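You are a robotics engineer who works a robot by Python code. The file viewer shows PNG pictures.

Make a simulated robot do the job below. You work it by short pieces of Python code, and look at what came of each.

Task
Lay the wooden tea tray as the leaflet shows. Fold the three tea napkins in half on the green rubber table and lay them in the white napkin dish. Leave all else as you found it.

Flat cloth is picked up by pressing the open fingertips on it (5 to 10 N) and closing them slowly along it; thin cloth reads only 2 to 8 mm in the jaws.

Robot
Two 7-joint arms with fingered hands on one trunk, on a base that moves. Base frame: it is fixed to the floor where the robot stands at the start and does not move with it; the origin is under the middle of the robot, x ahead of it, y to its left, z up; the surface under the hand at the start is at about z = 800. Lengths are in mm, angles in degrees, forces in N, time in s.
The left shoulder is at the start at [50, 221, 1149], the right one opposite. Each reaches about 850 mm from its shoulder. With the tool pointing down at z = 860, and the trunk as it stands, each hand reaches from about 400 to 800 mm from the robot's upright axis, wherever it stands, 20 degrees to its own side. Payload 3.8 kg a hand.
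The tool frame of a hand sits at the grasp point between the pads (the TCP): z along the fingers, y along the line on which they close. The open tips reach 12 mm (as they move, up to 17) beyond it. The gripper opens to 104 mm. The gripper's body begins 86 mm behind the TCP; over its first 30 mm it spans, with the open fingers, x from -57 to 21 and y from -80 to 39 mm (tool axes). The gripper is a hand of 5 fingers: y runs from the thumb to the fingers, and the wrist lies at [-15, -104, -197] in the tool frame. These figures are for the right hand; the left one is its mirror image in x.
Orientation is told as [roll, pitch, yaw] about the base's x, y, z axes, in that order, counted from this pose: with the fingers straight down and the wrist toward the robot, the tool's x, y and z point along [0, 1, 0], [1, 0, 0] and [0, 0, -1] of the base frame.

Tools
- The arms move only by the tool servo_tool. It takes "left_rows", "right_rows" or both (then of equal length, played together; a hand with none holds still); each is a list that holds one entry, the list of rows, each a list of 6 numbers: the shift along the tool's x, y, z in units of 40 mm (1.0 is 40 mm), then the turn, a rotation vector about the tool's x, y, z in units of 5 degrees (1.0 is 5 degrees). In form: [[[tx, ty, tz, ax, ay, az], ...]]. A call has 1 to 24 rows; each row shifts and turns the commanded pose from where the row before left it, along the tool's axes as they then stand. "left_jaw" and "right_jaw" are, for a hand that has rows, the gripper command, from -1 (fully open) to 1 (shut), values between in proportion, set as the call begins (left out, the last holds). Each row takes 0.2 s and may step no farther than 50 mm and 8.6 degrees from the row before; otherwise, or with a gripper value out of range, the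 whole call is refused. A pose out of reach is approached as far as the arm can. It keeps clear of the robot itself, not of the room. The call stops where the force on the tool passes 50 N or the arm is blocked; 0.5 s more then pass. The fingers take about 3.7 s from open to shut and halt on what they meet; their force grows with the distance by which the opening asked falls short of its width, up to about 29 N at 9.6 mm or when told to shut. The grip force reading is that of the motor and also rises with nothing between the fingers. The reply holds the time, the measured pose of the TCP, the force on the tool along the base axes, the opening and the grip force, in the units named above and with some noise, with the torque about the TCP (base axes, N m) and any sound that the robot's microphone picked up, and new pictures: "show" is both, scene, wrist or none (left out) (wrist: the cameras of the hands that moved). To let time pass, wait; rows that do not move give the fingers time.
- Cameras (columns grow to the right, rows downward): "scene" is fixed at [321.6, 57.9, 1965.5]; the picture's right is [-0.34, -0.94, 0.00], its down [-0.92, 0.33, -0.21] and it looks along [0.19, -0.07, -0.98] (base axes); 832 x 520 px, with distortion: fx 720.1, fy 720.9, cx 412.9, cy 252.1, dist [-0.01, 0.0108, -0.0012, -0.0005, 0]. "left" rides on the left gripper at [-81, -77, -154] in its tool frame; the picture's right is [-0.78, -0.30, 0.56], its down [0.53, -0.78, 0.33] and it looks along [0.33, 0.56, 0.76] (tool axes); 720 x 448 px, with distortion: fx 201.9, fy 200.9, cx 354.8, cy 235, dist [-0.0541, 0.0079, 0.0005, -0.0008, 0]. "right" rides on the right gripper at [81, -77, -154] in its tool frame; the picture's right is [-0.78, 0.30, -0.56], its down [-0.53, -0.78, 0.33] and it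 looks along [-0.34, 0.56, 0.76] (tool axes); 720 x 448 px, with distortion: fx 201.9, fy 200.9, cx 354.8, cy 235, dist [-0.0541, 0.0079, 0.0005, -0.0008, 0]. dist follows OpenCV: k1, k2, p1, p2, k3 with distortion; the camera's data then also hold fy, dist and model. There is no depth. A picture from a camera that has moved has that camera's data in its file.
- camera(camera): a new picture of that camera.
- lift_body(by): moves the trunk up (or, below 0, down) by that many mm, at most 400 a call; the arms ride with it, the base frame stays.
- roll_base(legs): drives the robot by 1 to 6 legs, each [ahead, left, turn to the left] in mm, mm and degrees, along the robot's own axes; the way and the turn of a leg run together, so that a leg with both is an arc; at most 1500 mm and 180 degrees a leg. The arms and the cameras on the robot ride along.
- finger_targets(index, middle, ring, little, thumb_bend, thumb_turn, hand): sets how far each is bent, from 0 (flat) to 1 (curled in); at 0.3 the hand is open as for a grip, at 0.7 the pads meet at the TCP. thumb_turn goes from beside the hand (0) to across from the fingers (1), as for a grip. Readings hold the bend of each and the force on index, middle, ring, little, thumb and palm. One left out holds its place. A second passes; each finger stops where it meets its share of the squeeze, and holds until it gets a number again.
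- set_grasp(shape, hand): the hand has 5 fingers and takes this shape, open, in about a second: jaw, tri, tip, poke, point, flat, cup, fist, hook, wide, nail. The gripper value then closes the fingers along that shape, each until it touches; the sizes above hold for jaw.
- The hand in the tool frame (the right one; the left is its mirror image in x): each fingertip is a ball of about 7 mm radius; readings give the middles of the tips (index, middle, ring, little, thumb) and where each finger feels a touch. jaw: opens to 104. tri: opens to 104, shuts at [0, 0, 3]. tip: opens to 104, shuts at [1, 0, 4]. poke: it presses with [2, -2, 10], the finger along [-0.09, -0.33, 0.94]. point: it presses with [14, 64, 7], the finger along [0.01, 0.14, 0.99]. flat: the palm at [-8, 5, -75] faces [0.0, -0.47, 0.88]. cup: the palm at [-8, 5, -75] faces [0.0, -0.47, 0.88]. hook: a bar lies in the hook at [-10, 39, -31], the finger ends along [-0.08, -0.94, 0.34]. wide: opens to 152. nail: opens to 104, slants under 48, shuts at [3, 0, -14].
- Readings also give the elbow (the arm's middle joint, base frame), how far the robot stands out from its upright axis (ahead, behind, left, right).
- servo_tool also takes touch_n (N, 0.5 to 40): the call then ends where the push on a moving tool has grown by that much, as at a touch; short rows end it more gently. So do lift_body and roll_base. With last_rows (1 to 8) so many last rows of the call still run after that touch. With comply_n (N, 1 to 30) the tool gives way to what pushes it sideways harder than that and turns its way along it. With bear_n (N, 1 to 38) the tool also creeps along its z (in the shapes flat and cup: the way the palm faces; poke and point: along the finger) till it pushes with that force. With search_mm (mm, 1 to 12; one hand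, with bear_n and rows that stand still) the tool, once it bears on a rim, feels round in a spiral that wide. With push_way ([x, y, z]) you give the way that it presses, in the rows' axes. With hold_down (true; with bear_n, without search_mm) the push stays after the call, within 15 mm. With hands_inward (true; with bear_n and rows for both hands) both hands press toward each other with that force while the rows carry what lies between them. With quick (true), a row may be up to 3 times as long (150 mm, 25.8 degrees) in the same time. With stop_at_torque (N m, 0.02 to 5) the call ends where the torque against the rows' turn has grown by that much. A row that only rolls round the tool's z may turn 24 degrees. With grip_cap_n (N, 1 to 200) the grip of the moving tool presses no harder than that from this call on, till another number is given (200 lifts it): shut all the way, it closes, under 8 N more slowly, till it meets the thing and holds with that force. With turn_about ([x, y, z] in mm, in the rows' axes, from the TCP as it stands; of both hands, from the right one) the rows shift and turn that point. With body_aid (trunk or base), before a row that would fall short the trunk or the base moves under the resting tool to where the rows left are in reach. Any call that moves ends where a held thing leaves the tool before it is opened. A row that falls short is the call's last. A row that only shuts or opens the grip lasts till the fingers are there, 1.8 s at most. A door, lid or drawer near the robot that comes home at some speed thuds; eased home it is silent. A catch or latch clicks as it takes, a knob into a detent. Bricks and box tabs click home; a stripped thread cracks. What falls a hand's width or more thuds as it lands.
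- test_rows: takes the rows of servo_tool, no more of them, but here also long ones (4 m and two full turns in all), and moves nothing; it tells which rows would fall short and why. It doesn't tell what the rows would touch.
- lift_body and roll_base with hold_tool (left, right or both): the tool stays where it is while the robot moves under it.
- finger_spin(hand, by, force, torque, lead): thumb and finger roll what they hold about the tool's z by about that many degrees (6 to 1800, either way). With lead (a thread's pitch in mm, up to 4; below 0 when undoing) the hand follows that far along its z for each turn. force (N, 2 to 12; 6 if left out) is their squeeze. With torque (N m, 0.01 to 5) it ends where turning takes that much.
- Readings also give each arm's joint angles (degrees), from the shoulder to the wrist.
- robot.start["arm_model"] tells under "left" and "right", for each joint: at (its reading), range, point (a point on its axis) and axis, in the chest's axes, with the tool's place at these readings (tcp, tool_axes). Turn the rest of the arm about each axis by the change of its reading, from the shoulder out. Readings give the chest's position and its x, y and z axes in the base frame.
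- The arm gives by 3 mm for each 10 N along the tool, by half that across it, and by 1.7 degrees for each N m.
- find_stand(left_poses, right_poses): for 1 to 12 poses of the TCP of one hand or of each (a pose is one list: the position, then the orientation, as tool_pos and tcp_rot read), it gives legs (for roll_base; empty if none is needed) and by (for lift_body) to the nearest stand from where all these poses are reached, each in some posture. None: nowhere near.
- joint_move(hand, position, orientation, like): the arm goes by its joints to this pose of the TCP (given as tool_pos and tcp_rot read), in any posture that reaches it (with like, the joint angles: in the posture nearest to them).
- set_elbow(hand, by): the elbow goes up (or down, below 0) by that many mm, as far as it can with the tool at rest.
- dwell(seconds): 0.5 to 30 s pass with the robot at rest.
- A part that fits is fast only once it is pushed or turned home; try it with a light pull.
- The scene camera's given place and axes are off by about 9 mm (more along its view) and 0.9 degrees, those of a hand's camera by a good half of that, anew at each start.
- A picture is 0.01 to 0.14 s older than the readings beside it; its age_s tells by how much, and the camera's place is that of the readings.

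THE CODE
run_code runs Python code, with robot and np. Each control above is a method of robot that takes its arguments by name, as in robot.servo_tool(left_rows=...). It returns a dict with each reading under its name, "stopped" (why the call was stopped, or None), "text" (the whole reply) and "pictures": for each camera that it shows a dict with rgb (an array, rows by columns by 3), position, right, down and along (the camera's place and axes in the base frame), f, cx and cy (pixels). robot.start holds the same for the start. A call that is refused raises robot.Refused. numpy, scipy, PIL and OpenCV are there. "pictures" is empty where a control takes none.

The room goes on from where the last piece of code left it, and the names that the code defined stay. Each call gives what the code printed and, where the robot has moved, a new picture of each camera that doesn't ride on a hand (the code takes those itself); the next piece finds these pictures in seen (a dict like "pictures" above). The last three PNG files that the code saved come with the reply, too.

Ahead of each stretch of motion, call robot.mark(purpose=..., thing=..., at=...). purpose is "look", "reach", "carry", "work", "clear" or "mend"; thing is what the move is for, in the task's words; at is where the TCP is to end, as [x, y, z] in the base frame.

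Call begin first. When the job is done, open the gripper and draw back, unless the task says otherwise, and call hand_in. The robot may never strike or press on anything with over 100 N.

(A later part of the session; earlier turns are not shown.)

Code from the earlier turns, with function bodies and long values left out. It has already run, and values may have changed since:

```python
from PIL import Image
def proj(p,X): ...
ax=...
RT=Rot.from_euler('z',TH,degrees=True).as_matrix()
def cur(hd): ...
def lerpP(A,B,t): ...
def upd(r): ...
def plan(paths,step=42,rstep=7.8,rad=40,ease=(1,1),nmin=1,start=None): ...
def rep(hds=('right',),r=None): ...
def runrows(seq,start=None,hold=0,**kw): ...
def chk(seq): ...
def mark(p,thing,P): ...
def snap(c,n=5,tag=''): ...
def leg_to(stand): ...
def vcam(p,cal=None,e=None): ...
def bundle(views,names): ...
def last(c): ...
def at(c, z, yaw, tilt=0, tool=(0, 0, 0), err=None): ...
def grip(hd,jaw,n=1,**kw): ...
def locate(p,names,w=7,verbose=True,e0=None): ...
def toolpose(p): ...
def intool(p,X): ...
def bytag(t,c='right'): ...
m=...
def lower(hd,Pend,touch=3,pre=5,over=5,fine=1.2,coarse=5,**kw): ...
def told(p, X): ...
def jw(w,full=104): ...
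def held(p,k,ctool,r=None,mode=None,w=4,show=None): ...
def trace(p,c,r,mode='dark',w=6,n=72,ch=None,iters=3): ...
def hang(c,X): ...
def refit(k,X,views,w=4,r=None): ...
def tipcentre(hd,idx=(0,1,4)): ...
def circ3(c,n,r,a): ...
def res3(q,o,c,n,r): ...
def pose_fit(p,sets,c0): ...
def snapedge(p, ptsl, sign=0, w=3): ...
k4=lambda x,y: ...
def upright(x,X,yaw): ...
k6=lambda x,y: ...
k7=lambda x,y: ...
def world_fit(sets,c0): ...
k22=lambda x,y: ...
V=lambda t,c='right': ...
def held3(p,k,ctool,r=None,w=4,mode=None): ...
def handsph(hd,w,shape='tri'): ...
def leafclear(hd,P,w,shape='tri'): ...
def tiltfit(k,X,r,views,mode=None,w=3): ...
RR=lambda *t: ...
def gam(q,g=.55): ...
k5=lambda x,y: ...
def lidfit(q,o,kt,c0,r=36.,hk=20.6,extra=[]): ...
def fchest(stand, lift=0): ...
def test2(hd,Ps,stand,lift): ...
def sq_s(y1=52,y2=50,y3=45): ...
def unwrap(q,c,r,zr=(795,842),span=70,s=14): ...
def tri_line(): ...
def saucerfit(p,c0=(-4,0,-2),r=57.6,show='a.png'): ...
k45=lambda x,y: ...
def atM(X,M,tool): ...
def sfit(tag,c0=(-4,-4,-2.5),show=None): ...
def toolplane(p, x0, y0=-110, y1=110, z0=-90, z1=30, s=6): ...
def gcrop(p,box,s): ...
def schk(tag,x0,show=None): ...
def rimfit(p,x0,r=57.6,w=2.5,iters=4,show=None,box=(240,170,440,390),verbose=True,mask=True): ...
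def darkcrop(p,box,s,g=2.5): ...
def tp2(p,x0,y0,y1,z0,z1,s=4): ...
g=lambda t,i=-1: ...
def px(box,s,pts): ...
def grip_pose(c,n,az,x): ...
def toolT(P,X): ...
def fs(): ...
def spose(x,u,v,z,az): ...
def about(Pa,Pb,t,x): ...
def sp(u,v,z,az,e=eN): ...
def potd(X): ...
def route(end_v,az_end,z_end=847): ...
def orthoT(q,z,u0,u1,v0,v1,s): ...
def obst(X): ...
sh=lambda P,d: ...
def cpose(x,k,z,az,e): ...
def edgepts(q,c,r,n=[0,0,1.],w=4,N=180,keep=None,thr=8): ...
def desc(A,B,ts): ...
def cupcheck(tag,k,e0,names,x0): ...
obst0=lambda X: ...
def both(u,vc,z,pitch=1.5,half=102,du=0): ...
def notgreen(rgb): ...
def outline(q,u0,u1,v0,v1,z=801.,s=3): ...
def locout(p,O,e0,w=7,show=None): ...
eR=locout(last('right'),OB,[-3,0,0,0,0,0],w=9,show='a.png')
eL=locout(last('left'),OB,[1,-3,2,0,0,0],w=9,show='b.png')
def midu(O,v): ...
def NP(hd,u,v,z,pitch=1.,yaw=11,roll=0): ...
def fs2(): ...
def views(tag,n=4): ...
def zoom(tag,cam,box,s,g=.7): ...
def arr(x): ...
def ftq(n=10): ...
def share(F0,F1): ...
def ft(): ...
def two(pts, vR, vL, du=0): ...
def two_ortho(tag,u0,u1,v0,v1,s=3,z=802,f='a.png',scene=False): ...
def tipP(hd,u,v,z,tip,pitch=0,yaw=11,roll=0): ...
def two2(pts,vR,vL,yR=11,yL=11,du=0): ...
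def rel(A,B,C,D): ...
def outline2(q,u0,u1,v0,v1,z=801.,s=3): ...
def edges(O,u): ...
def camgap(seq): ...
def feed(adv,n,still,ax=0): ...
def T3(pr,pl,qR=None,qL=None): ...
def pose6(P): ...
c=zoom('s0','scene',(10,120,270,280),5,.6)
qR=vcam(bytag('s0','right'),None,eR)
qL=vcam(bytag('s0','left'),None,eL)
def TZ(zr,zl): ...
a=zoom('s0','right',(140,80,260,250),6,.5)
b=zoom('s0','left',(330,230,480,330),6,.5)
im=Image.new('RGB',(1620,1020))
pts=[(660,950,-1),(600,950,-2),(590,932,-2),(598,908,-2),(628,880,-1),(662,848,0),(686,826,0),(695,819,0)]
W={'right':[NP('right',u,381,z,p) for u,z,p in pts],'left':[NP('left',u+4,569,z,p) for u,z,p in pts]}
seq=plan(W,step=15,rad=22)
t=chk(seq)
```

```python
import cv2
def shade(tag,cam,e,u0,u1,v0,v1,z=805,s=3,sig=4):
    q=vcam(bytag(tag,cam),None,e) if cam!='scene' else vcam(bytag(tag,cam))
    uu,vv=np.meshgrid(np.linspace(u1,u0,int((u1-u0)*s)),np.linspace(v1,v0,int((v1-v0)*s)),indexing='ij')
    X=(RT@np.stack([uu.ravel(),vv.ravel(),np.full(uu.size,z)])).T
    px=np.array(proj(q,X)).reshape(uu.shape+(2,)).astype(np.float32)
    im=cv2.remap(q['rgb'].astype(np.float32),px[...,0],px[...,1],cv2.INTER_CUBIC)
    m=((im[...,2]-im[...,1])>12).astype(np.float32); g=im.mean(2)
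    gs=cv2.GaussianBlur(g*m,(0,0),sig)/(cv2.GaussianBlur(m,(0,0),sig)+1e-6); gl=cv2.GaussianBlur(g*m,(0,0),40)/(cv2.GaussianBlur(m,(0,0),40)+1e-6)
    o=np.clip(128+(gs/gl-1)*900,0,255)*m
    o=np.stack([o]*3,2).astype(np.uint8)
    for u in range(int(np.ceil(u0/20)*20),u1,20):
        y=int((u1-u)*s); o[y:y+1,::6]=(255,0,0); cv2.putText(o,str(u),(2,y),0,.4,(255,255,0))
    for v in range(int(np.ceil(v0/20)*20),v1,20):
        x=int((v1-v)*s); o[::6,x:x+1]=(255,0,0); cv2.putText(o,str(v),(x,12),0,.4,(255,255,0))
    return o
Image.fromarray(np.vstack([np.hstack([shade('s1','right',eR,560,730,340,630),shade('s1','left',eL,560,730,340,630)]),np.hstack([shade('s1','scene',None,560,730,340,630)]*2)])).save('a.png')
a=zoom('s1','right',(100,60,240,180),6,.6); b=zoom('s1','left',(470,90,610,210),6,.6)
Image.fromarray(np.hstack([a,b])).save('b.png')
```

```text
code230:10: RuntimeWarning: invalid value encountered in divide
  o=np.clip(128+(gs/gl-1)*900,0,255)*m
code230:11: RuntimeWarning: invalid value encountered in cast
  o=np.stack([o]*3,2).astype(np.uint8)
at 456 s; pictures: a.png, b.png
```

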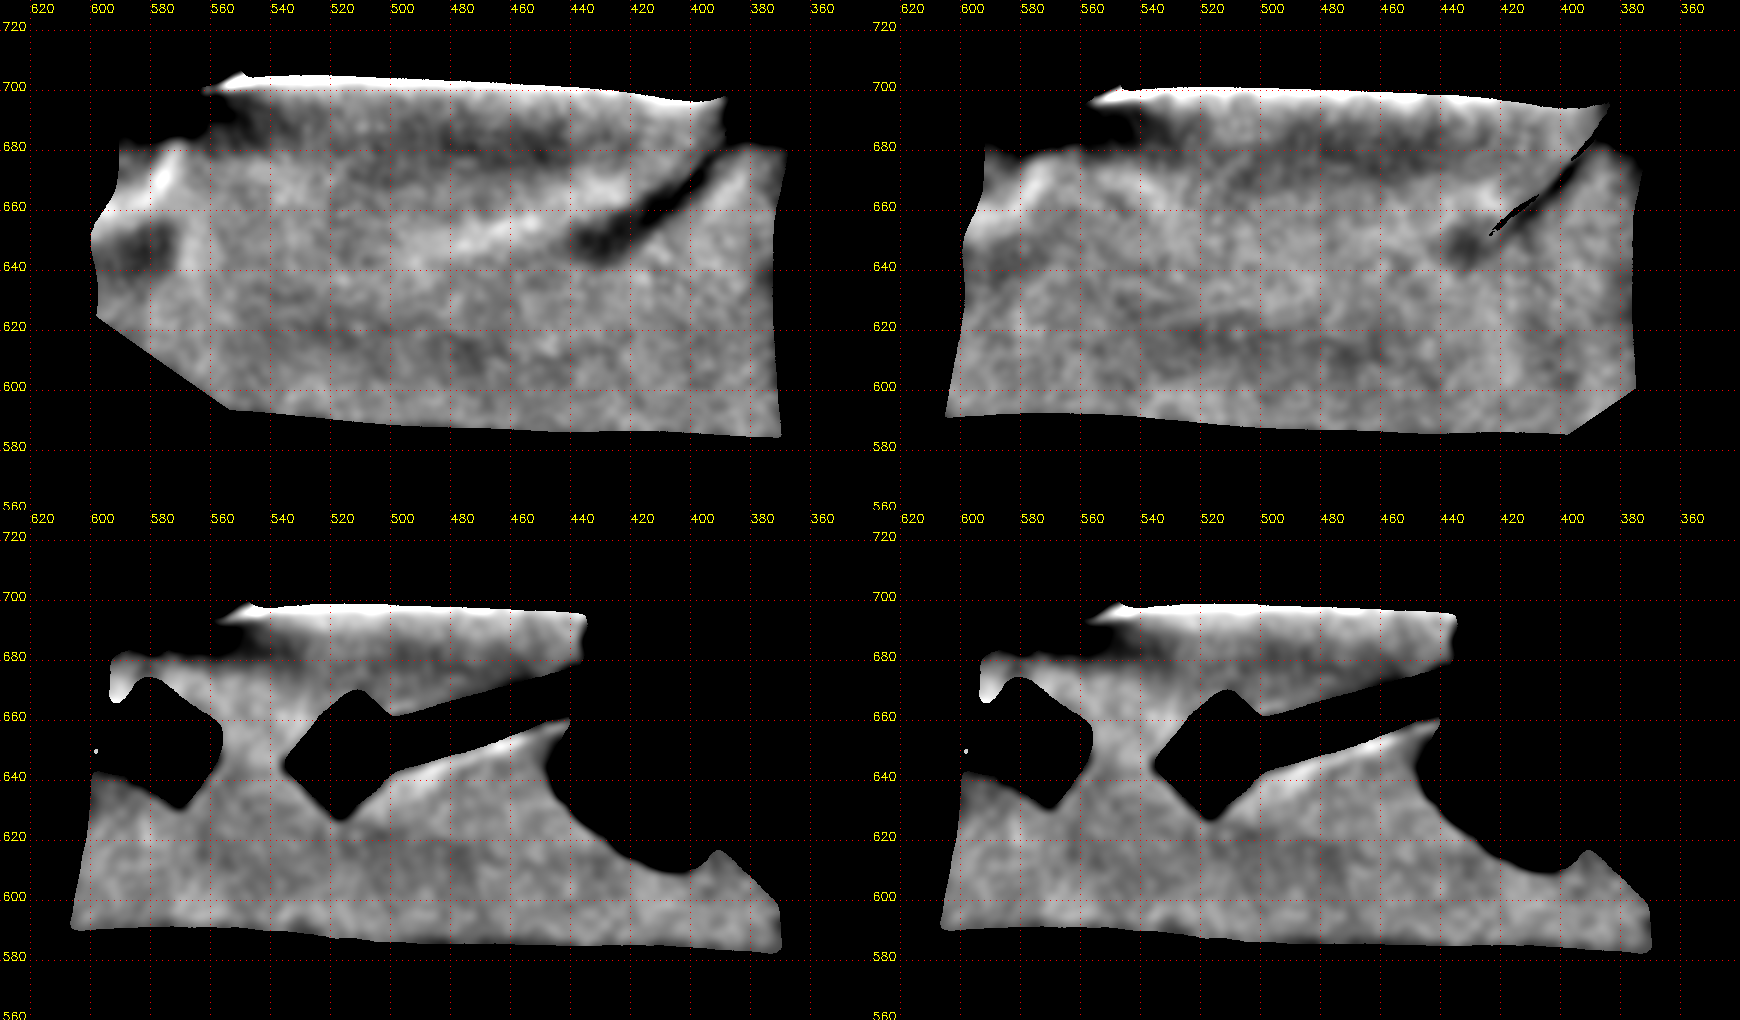

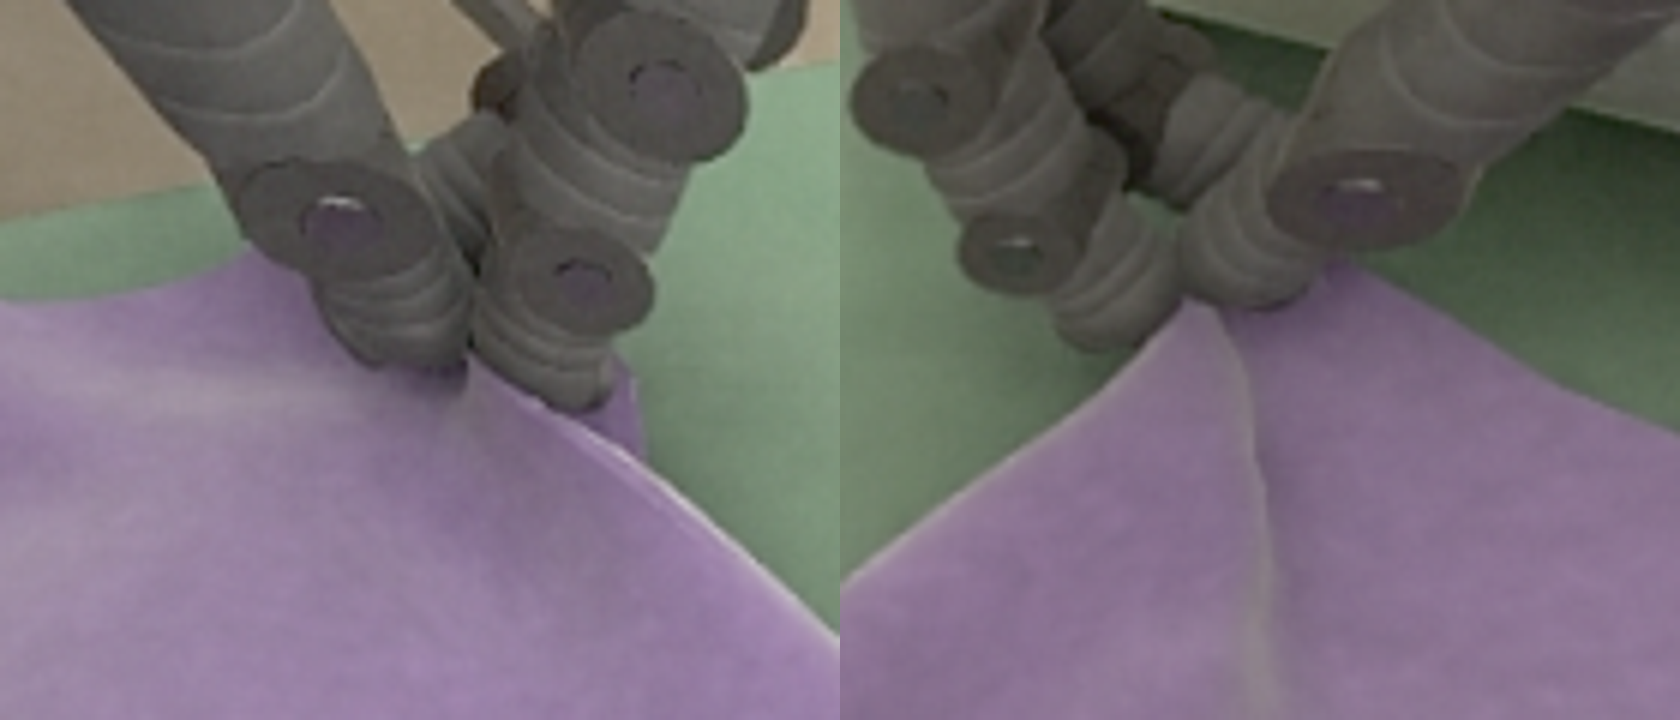

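```python
seq={}
for hd,u,v in (('right',695,380),('left',699,569)):
    A=cur(hd); B=NP(hd,u+4,v,821,0); C=NP(hd,u+6,v+(2 if hd=='right' else 2),834,0); D=NP(hd,u+4,v+(5 if hd=='right' else 7),842,0)
    seq[hd]=[lerpP(A,B,.3),lerpP(A,B,.7),B,lerpP(B,C,.45),C,lerpP(C,D,.7),D]
print(camgap(seq)); t=chk(seq); print(t); assert 'would fall short' not in t
mark('clear','purple tea napkin',seq['right'][-1])
r=runrows(seq,right_jaw=jw(34),left_jaw=jw(34)); fs2()
views('s2'); two_ortho('s2',540,760,330,630,s=3,z=804,f='c.png')
```

```text
[58, 59, 59, 59, 59, 61, 61]
every row is in reach
right T [701.3 383.3 844.9  10.9   0.2   0. ] F [ 0.5  0.3 -0.3] w 34.6 gf 0.1 ff [0.0, 0.0, 0.0, 0.1, 0.1, 0.0] q [84, -1, -83, 43, 51, -54, 41]
left T [699.8 576.6 843.2 -11.   -0.    0.1] F [ 0.  -0.1  0.2] w 34.8 gf 0.1 ff [0.0, 0.0, 0.1, 0.0, 0.0, 0.0] q [80, 41, -77, 66, 66, -49, 18]
t 457.8 stopped: None {"left joints allow a turn about the tool's z of": [50.0, -90.0], "right joints allow a turn about the tool's z of": [30.0, -30.0]}
  right true [698.6 385.5 842.4] F [0.5, 0.3, -0.3] w 34.6 ff [0.0, 0.0, 0.0, 0.1, 0.1, 0.0] tips [[8.4, 24.3, 4.2], [-8.8, 24.4, 4.1], [-0.5, -25.2, 2.5]]
  left true [702.4 576.3 842.1] F [0.0, -0.1, 0.2] w 34.8 ff [0.0, 0.0, 0.1, 0.0, 0.0, 0.0] tips [[-9.0, 24.0, 4.1], [9.3, 24.7, 3.5], [-0.1, -24.7, 3.3]]
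at 458 s; pictures: scene, a.png, b.png, c.png
```

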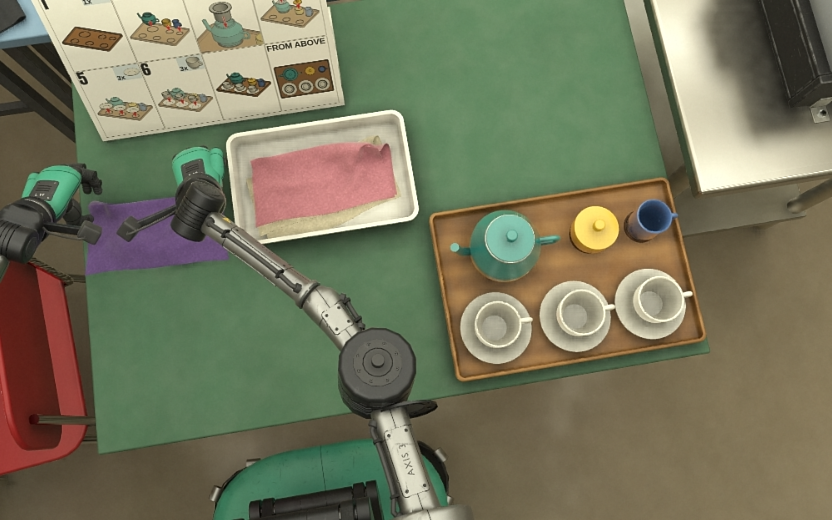

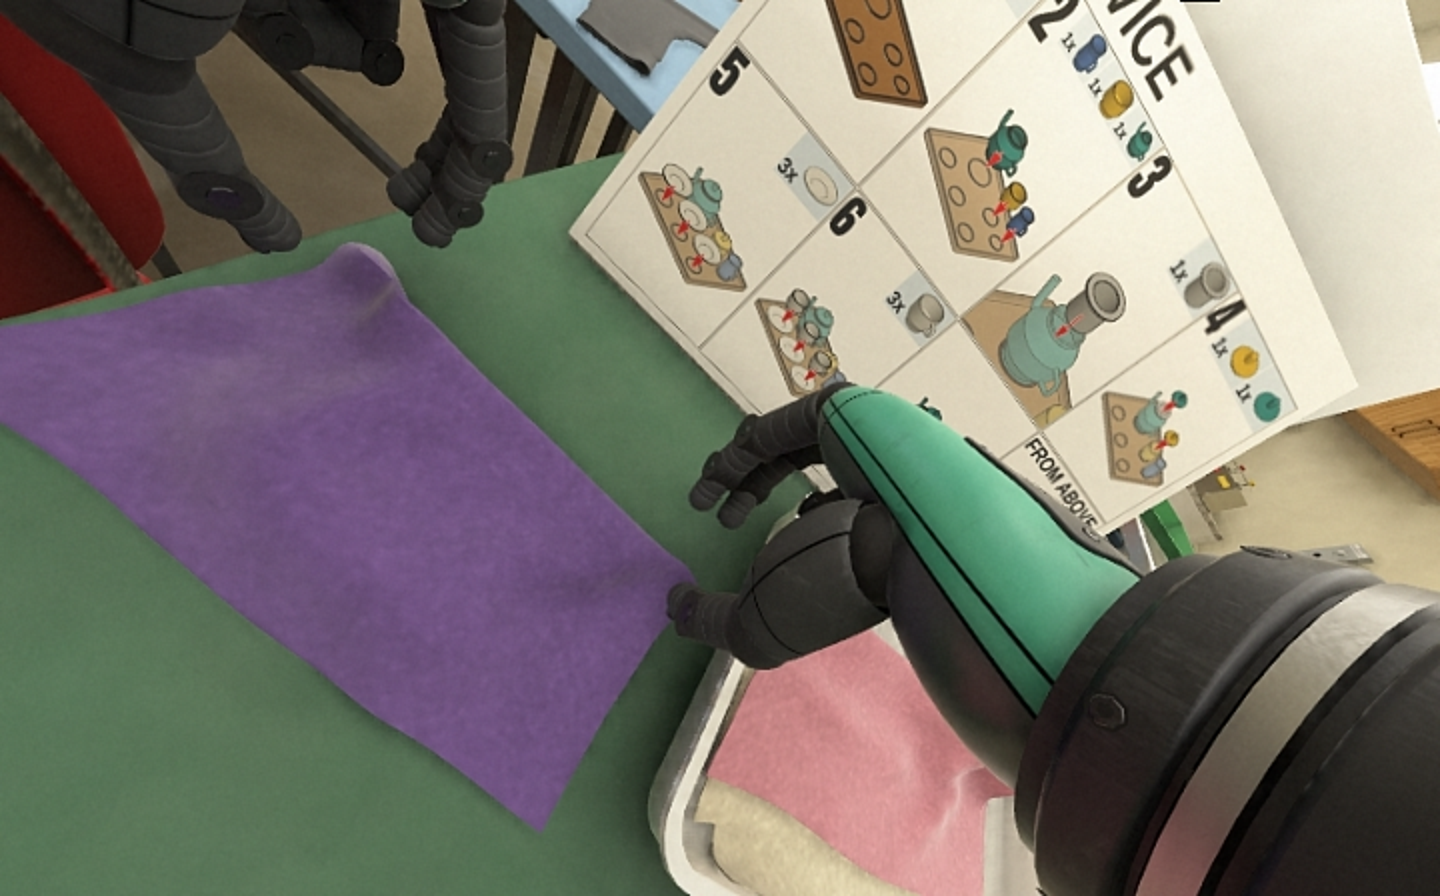

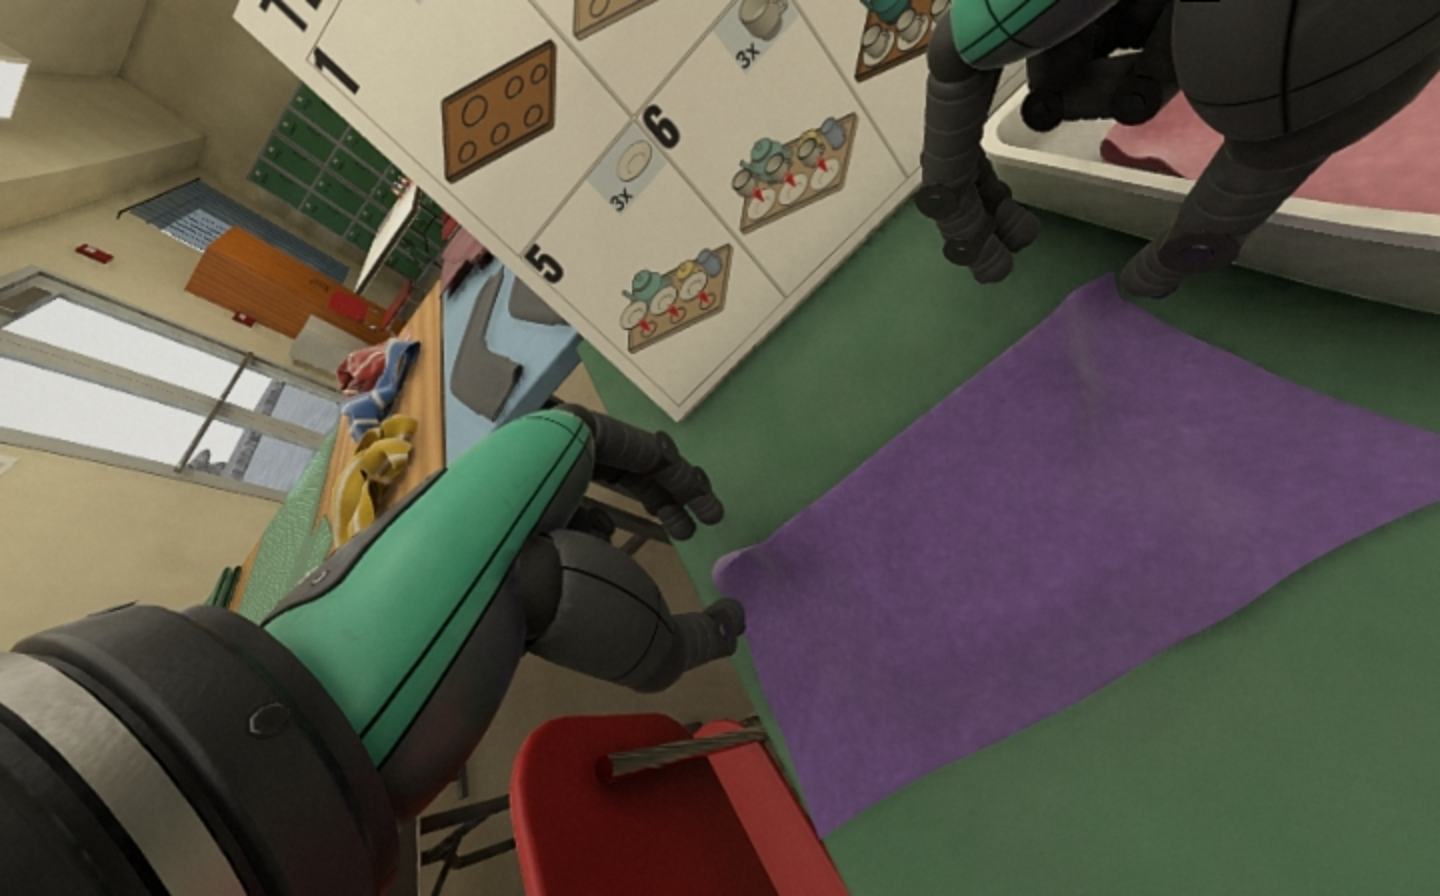

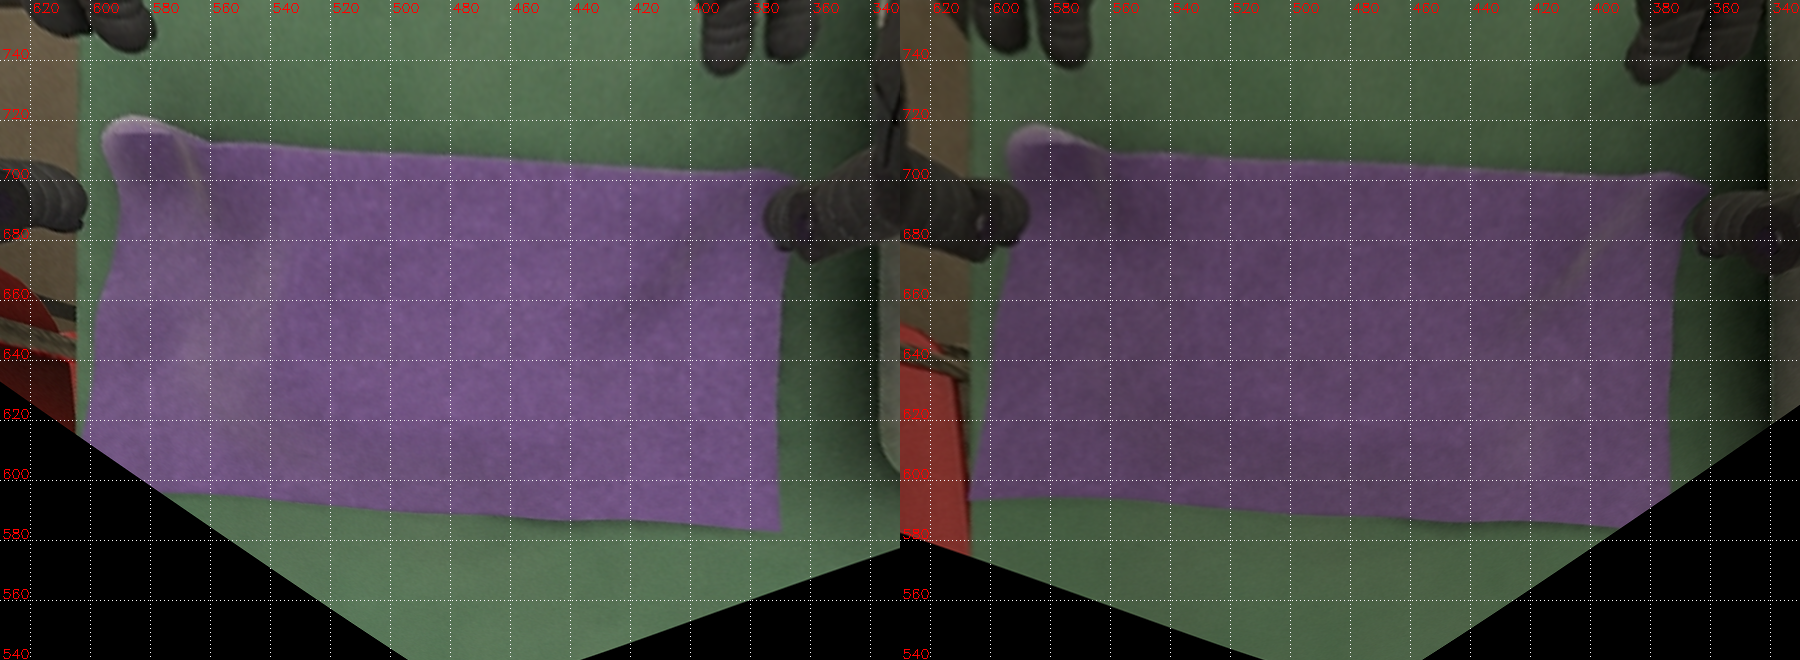

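```python
def samp(q,u0,u1,v0,v1,z,s,du=0,dv=0):
    uu,vv=np.meshgrid(np.linspace(u1,u0,int((u1-u0)*s)),np.linspace(v1,v0,int((v1-v0)*s)),indexing='ij')
    X=(RT@np.stack([uu.ravel()+du,vv.ravel()+dv,np.full(uu.size,z)])).T
    px=np.array(proj(q,X)).reshape(uu.shape+(2,)).astype(np.float32)
    return cv2.remap(q['rgb'].astype(np.float32).mean(2),px[...,0],px[...,1],cv2.INTER_CUBIC)
def hp(g,a=1.0,b=5): return cv2.GaussianBlur(g,(0,0),a)-cv2.GaussianBlur(g,(0,0),b)
def hmap(tag,u0,u1,v0,v1,zs,s=1.5,win=9,dus=(-3,-2,-1,0,1,2,3),ret=False):
    qR=vcam(bytag(tag,'right'),None,eR); qL=vcam(bytag(tag,'left'),None,eL); best=None
    A=[np.clip(hp(samp(qR,u0,u1,v0,v1,z,s)),-3,3) for z in zs]
    G=lambda x: cv2.GaussianBlur(x,(0,0),win)
    res=[]
    for du in dus:
        C=[]
        for z,a in zip(zs,A):
            b=np.clip(hp(samp(qL,u0,u1,v0,v1,z,s,du=du)),-3,3)
            C.append(G(a*b)/np.sqrt(G(a*a)*G(b*b)+1e-6))
        res.append(np.array(C))
    res=np.array(res); print('du score',[round(float(c.max(0).mean()),2) for c in res])
    C=res.max(0); Z=np.array(zs)[C.argmax(0)]; return Z,C.max(0)
for c in ('right','left'): snap(c,12,'s2b')
zs=np.arange(794,826,1.0)
Z,Q=hmap('s2b',570,730,360,620,zs,dus=(-4,-3,-2,-1,0))
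import matplotlib; matplotlib.use('Agg'); import matplotlib.pyplot as plt
fig,ax=plt.subplots(1,2,figsize=(18,6)); m=ax[0].imshow(np.where(Q>.3,Z,np.nan),extent=(620,360,570,730),cmap='turbo'); plt.colorbar(m,ax=ax[0]); ax[0].grid(alpha=.3); ax[1].imshow(shade('s2b','right',eR,570,730,360,620,sig=4)); plt.tight_layout(); plt.savefig('a.png'); plt.close()
```

```text
du score [0.29, 0.47, 0.62, 0.63, 0.47]
Traceback (most recent call last):
  File "code232", line 23, in <module>
    import matplotlib; matplotlib.use('Agg'); import matplotlib.pyplot as plt
    ^^^^^^^^^^^^^^^^^
ModuleNotFoundError: No module named 'matplotlib'
at 458 s; pictures: none, as the robot has not moved
```

```python
def showH(Z,Q,u0,u1,v0,v1,z0,z1,s=4,th=.35):
    im=cv2.applyColorMap(np.clip((Z-z0)/(z1-z0)*255,0,255).astype(np.uint8),cv2.COLORMAP_TURBO)[...,::-1].copy(); im[Q<th]=0
    im=cv2.resize(im,(int((v1-v0)*s),int((u1-u0)*s)),interpolation=cv2.INTER_NEAREST)
    for u in range(int(np.ceil(u0/20)*20),u1,20):
        y=int((u1-u)*s); im[y:y+1,::6]=255; cv2.putText(im,str(u),(2,y),0,.45,(255,255,255))
    for v in range(int(np.ceil(v0/20)*20),v1,20):
        x=int((v1-v)*s); im[::6,x:x+1]=255; cv2.putText(im,str(v),(x,12),0,.45,(255,255,255))
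    return im
zs=np.arange(796,830,.5)
Z,Q=hmap('s2b',570,730,360,620,zs,dus=(-2.2,-1.5,-.8),win=7)
Image.fromarray(np.hstack([showH(Z,Q,570,730,360,620,800,824,s=3.5),shade('s2b','right',eR,570,730,360,620,s=3.5,sig=4)])).save('a.png')
np.set_printoptions(linewidth=200)
vs=list(range(600,365,-10)); print('   ',vs)
for u in range(710,585,-10): print(u,[int(round(Z[int((730-u)*1.5),int((620-v)*1.5)]-800)) if Q[int((730-u)*1.5),int((620-v)*1.5)]>.35 else -9 for v in vs])
```

```text
du score [0.62, 0.67, 0.63]
    [600, 590, 580, 570, 560, 550, 540, 530, 520, 510, 500, 490, 480, 470, 460, 450, 440, 430, 420, 410, 400, 390, 380, 370]
710 [5, 8, 11, 12, 13, 14, 17, 18, 13, 13, 8, 6, 4, 4, 5, 4, 4, 4, 1, 0, -2, -3, -3, 1]
700 [21, 27, 9, 18, 14, 17, 24, 28, 28, 14, 28, 26, 24, 6, 5, 4, 28, 5, 6, 17, 8, 14, 12, 5]
690 [-9, 30, 12, 4, 6, 10, 15, 30, 14, 13, 10, 8, 30, 4, 2, 2, 2, 30, 30, 27, 28, 28, 24, -9]
680 [-9, -2, 8, 2, 4, 6, 11, 13, 14, 12, 10, 6, 4, 2, 2, 2, 3, 4, 6, 4, -9, 27, -4, -9]
670 [0, 0, 1, 2, 4, 6, 9, 12, 12, 10, 7, 4, 3, 2, 2, 2, 4, 5, 4, 2, -9, -2, -4, -4]
660 [1, 2, 2, 2, 4, 8, 10, 12, 10, 8, 5, 4, 2, 2, 2, 4, 4, 4, 2, -3, -4, -4, -4, -4]
650 [0, 2, 2, 3, 6, 8, 12, 14, 12, 8, 6, 6, 4, 4, 6, 6, 4, 2, 0, -4, -4, -4, -4, -4]
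640 [1, 0, 0, 3, 6, 10, 14, 15, 14, 10, 10, 8, 7, 6, 8, 8, 5, 2, 0, -3, -4, -4, -4, -4]
630 [1, 0, 0, 2, 6, 10, 12, 14, 14, 14, 12, 11, 10, 9, 10, 10, 8, 5, 1, -1, -3, -4, -4, -4]
620 [1, 0, 0, 2, 4, 6, 10, 12, 14, 13, 12, 11, 11, 12, 12, 11, 10, 6, 2, -1, -3, -4, -4, -4]
610 [-9, -9, -1, 1, 2, 2, 4, 6, 8, 8, 9, 8, 10, 10, 10, 10, 8, 4, 0, -3, -4, -4, -4, -4]
600 [-9, -9, -3, -2, 0, 0, 1, 2, 2, 3, 2, 4, 4, 5, 6, 6, 4, 2, -1, -4, -4, -4, -4, -4]
590 [-9, -4, 4, 20, -4, -4, -2, 0, 0, -1, 0, 0, 1, 1, 1, 3, 3, -2, -2, -4, -4, -4, -9, -9]
at 458 s; pictures: a.png
```

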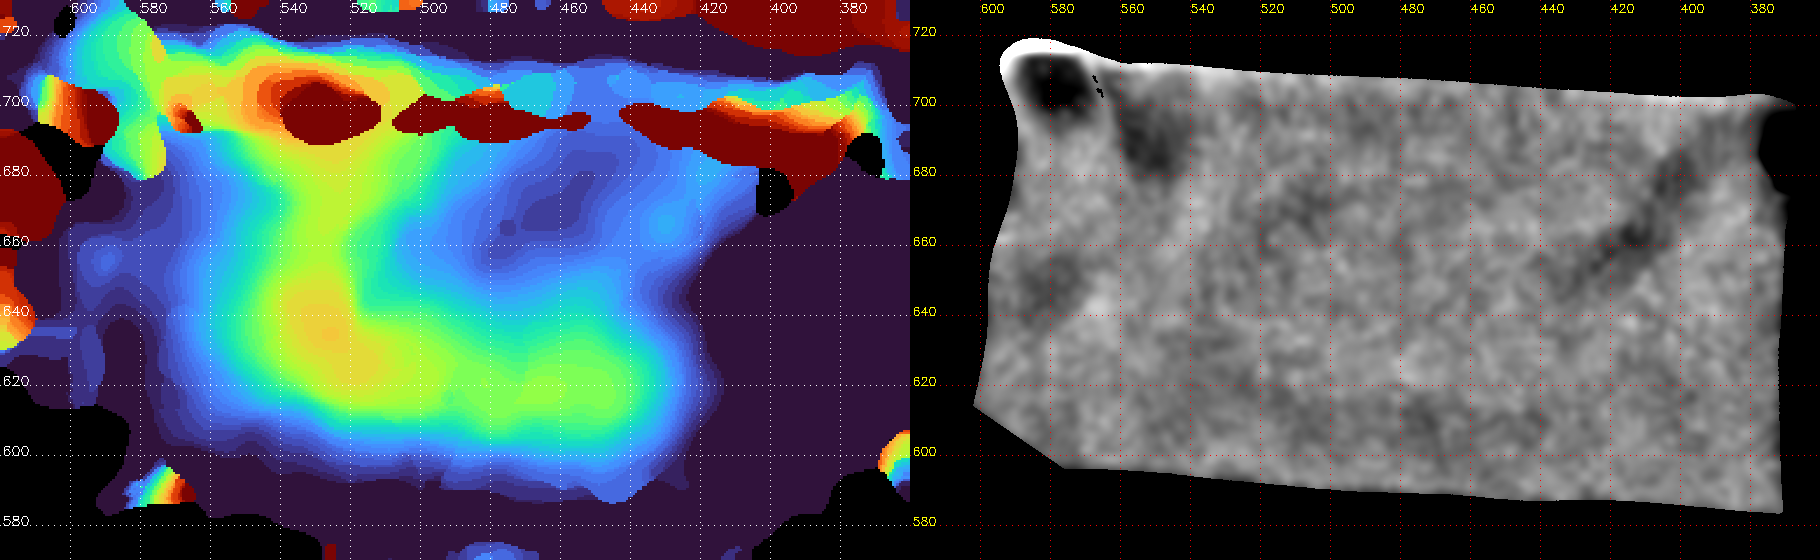

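```python
zs=np.arange(785,835,.5)
Z0,Q0=hmap('r0',570,730,360,620,zs,dus=(-2.2,-1.5,-.8,0),win=7)
Z,Q=hmap('s2b',570,730,360,620,zs,dus=(-2.2,-1.5,-.8),win=7)
Zp,Qp=hmap('q8',600,760,70,330,zs,dus=(0,1,2,3,4),win=7)
Image.fromarray(np.vstack([np.hstack([showH(Z0,Q0,570,730,360,620,790,820,s=3.3),showH(Z,Q,570,730,360,620,790,820,s=3.3)]),np.hstack([showH(Zp,Qp,600,760,70,330,795,825,s=3.3),shade('q8','right',eR,600,760,70,330,s=3.3,sig=4)[:528,:858]])])).save('a.png')
vs=list(range(600,365,-10)); print('   ',vs)
for ZZ,QQ in ((Z0,Q0),(Z,Q)):
  for u in range(690,585,-20): print(u,[int(round(ZZ[int((730-u)*1.5),int((620-v)*1.5)]-800)) if QQ[int((730-u)*1.5),int((620-v)*1.5)]>.35 else -99 for v in vs])
```

```text
du score [0.58, 0.67, 0.66, 0.53]
du score [0.64, 0.69, 0.65]
du score [0.41, 0.59, 0.73, 0.7, 0.55]
    [600, 590, 580, 570, 560, 550, 540, 530, 520, 510, 500, 490, 480, 470, 460, 450, 440, 430, 420, 410, 400, 390, 380, 370]
690 [24, 24, -6, -6, -6, -6, -6, -6, -6, -6, -6, -8, -7, -7, -8, -8, -8, -8, -6, -8, -8, -8, -8, -99]
670 [-99, -99, -4, -3, -4, -4, -6, -5, -6, -6, -7, -6, -6, -6, -6, -7, -8, -7, -8, -6, -8, -8, 29, -99]
650 [-3, -3, -4, -4, -4, -4, -5, -5, -6, -6, -6, -6, -6, -6, -6, -6, -7, -6, -6, -6, -8, -6, -6, -5]
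630 [1, -3, -2, -2, -4, -4, -5, -4, -4, -5, -5, -5, -6, -6, -6, -6, -6, -6, -6, -7, -6, -7, -6, -8]
610 [-99, -99, -3, -3, -2, -3, -4, -4, -4, -4, -4, -6, -6, -6, -5, -6, -6, -6, -6, -6, -6, -7, -6, -2]
590 [-99, -99, -99, -99, -4, -2, -3, -3, -4, -4, -4, -4, -4, -4, -4, -4, -5, -6, -5, -5, -6, -8, -99, -99]
690 [-99, 32, 12, 4, 6, 10, 15, 31, 14, 13, 34, 34, 34, 34, 2, 2, 34, 34, 34, 27, 28, 28, 24, -14]
670 [0, 0, 1, 2, 4, 6, 9, 12, 12, 10, 7, 4, 3, 2, 2, 2, 4, 5, 4, 2, -99, -2, -4, -6]
650 [0, 2, 2, 3, 6, 8, 12, 14, 12, 8, 6, 6, 4, 4, 6, 6, 4, 2, 0, -4, -4, -5, -4, -4]
630 [1, 0, 0, 2, 6, 10, 12, 14, 14, 14, 12, 11, 10, 9, 10, 10, 8, 5, 1, -1, -3, -4, -4, -4]
610 [-99, -99, -1, 1, 2, 2, 4, 6, 8, 8, 9, 8, 10, 10, 10, 10, 8, 4, 0, -3, -4, -4, -4, -5]
590 [-99, -8, 4, -15, -15, -8, -2, 0, 0, -1, 0, 0, 1, 1, 1, 3, 3, -2, -2, -4, -6, -8, -15, -99]
at 458 s; pictures: a.png
```

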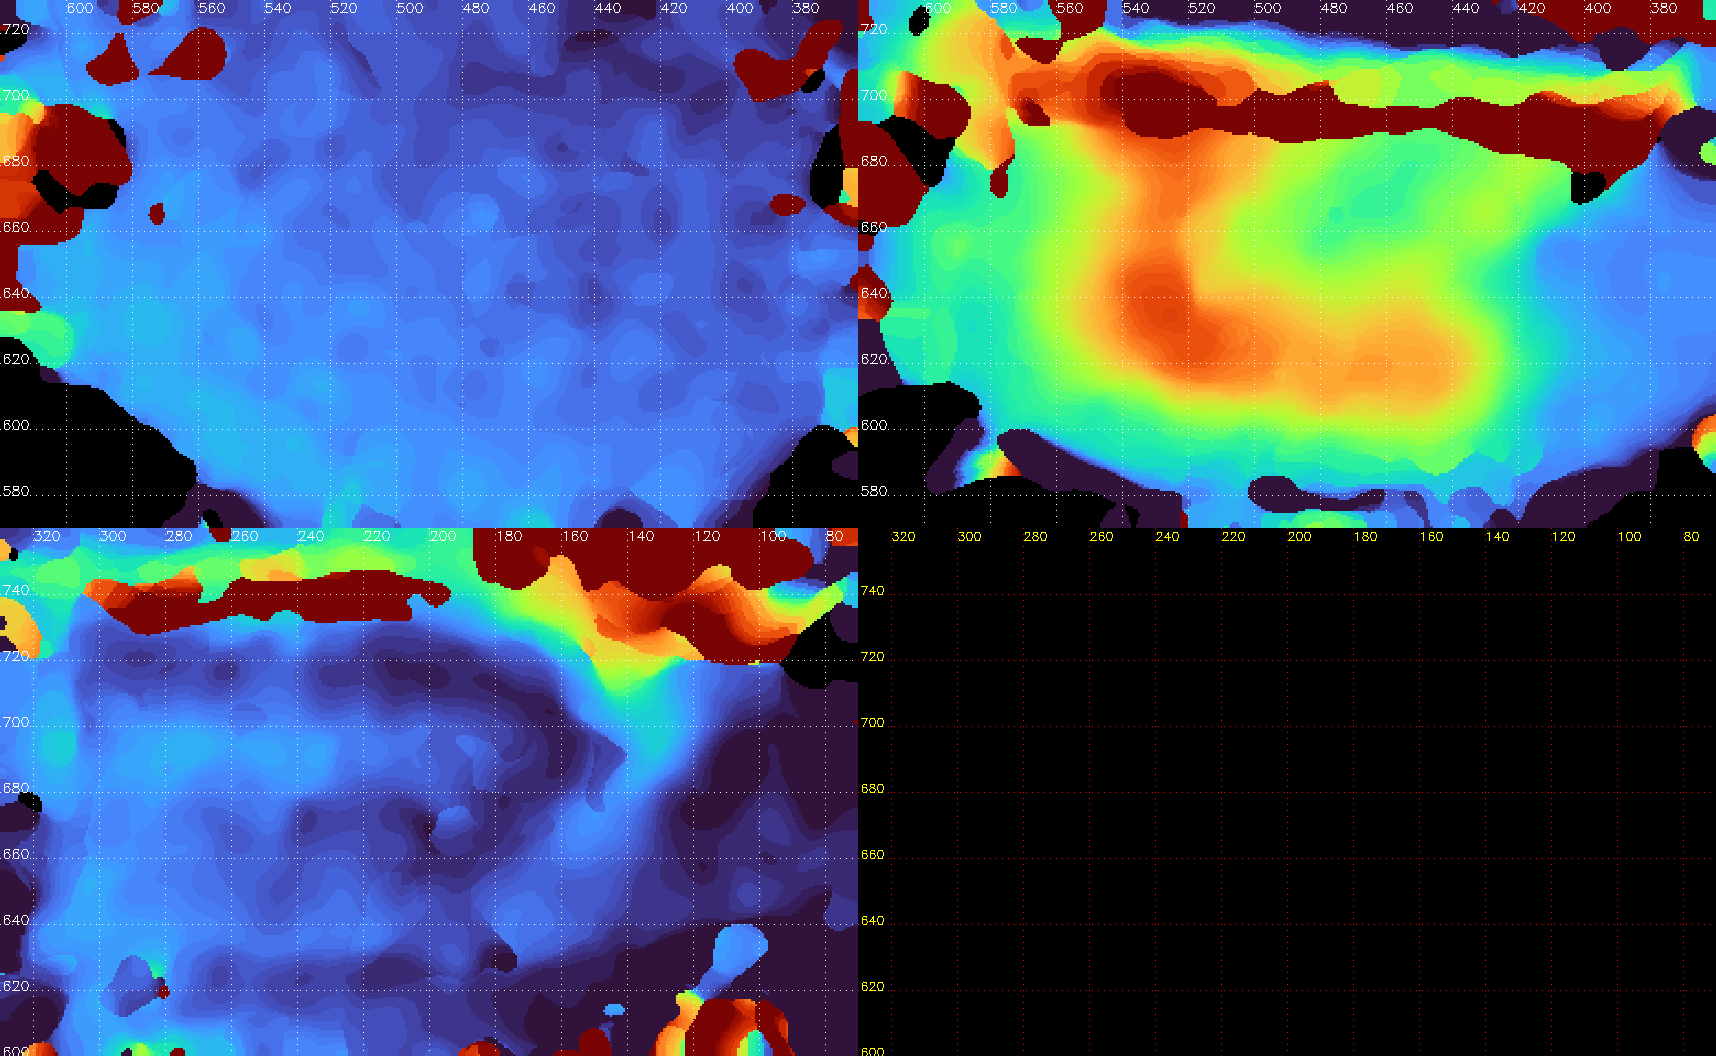

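```python
F0=ft()
W={'right':[NP('right',690,393,828,0,yaw=13),NP('right',689,393,813.5,0,yaw=13)],'left':[NP('left',703,570,830,0,yaw=13),NP('left',702.5,570,815,0,yaw=13)]}
seq=plan(W,step=9,rad=10,nmin=5)
print(camgap(seq)); t=chk(seq); print(t); assert 'would fall short' not in t
mark('mend','purple tea napkin',W['right'][-1])
r=runrows(seq,right_jaw=jw(24),left_jaw=jw(27))
r=upd(robot.servo_tool(right_rows=[[[0]*6]*4],bear_n=4.5)); rep(['right','left'],r); share(F0,ft()); fs2()
views('s3'); two_ortho('s3',540,760,330,630,s=3,z=806,f='c.png')
a=zoom('s3','right',(100,60,260,190),6,.6); b=zoom('s3','left',(440,80,600,210),6,.6)
Image.fromarray(np.hstack([a,b])).save('b.png')
```

```text
[60, 58, 56, 55, 55, 55]
every row is in reach
right T [692.7 390.6 815.5  13.    0.2   0. ] F [ 0.7  0.5 -0.2] w 24.3 gf 0.1 ff [0.0, 0.0, 0.0, 0.0, 0.0, 0.0] q [82, -2, -86, 42, 52, -51, 41]
left T [700.  571.  816.  -12.7  -0.1   0.1] F [ 0.2  0.1 -0.2] w 26.3 gf 0.1 ff [0.1, 0.0, 0.0, 0.0, 0.1, 0.0] q [77, 39, -78, 63, 66, -46, 16]
t 459.3 stopped: None {"left joints allow a turn about the tool's z of": [40.0, -90.0], "right joints allow a turn about the tool's z of": [30.0, -30.0]}
right T [691.7 390.8 813.4  13.1   0.1   0. ] F [0.4 0.1 3.9] w 25.7 gf 0.1 ff [0.0, 0.0, 0.1, 0.1, 0.1, 0.0] q [82, -2, -86, 41, 52, -50, 41]
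left T [699.7 570.7 816.3 -12.7  -0.1   0.1] F [0. 0. 0.] w 26.4 gf 0.1 ff [0.0, 0.1, 0.0, 0.1, 0.0, 0.0] q [77, 39, -78, 63, 66, -46, 15]
t 460.5 stopped: None {'left_mean force': [0.13, 0.07, 0.05], 'right_mean force': [0.53, 0.24, 2.66], "right joints allow a turn about the tool's z of": [30.0, -30.0]}
right F tool [-0.2 -0.1 -4.2] contact x,y 2.0 -28.3 T [691.7 390.8 813.4  13.1   0.1   0. ] tips [[8.7, 19.4, 4.3], [-9.0, 18.8, 4.1], [-0.1, -20.0, 3.7]]
left F tool [ 0.1 -0.   0.2] contact x,y 77.3 -86.7 T [699.7 570.7 816.3 -12.7  -0.1   0.1] tips [[-9.0, 21.6, 4.6], [8.6, 22.0, 4.4], [-0.2, -20.4, 3.1]]
  right true [688.9 393.  810.9] F [0.4, 0.1, 3.9] w 25.7 ff [0.0, 0.0, 0.1, 0.1, 0.1, 0.0] tips [[8.7, 19.4, 4.3], [-9.0, 18.8, 4.1], [-0.1, -20.0, 3.7]]
  left true [702.2 570.4 815.2] F [0.0, 0.0, 0.0] w 26.4 ff [0.0, 0.1, 0.0, 0.1, 0.0, 0.0] tips [[-9.0, 21.6, 4.6], [8.6, 22.0, 4.4], [-0.2, -20.4, 3.1]]
at 460 s; pictures: scene, a.png, c.png, b.png
```

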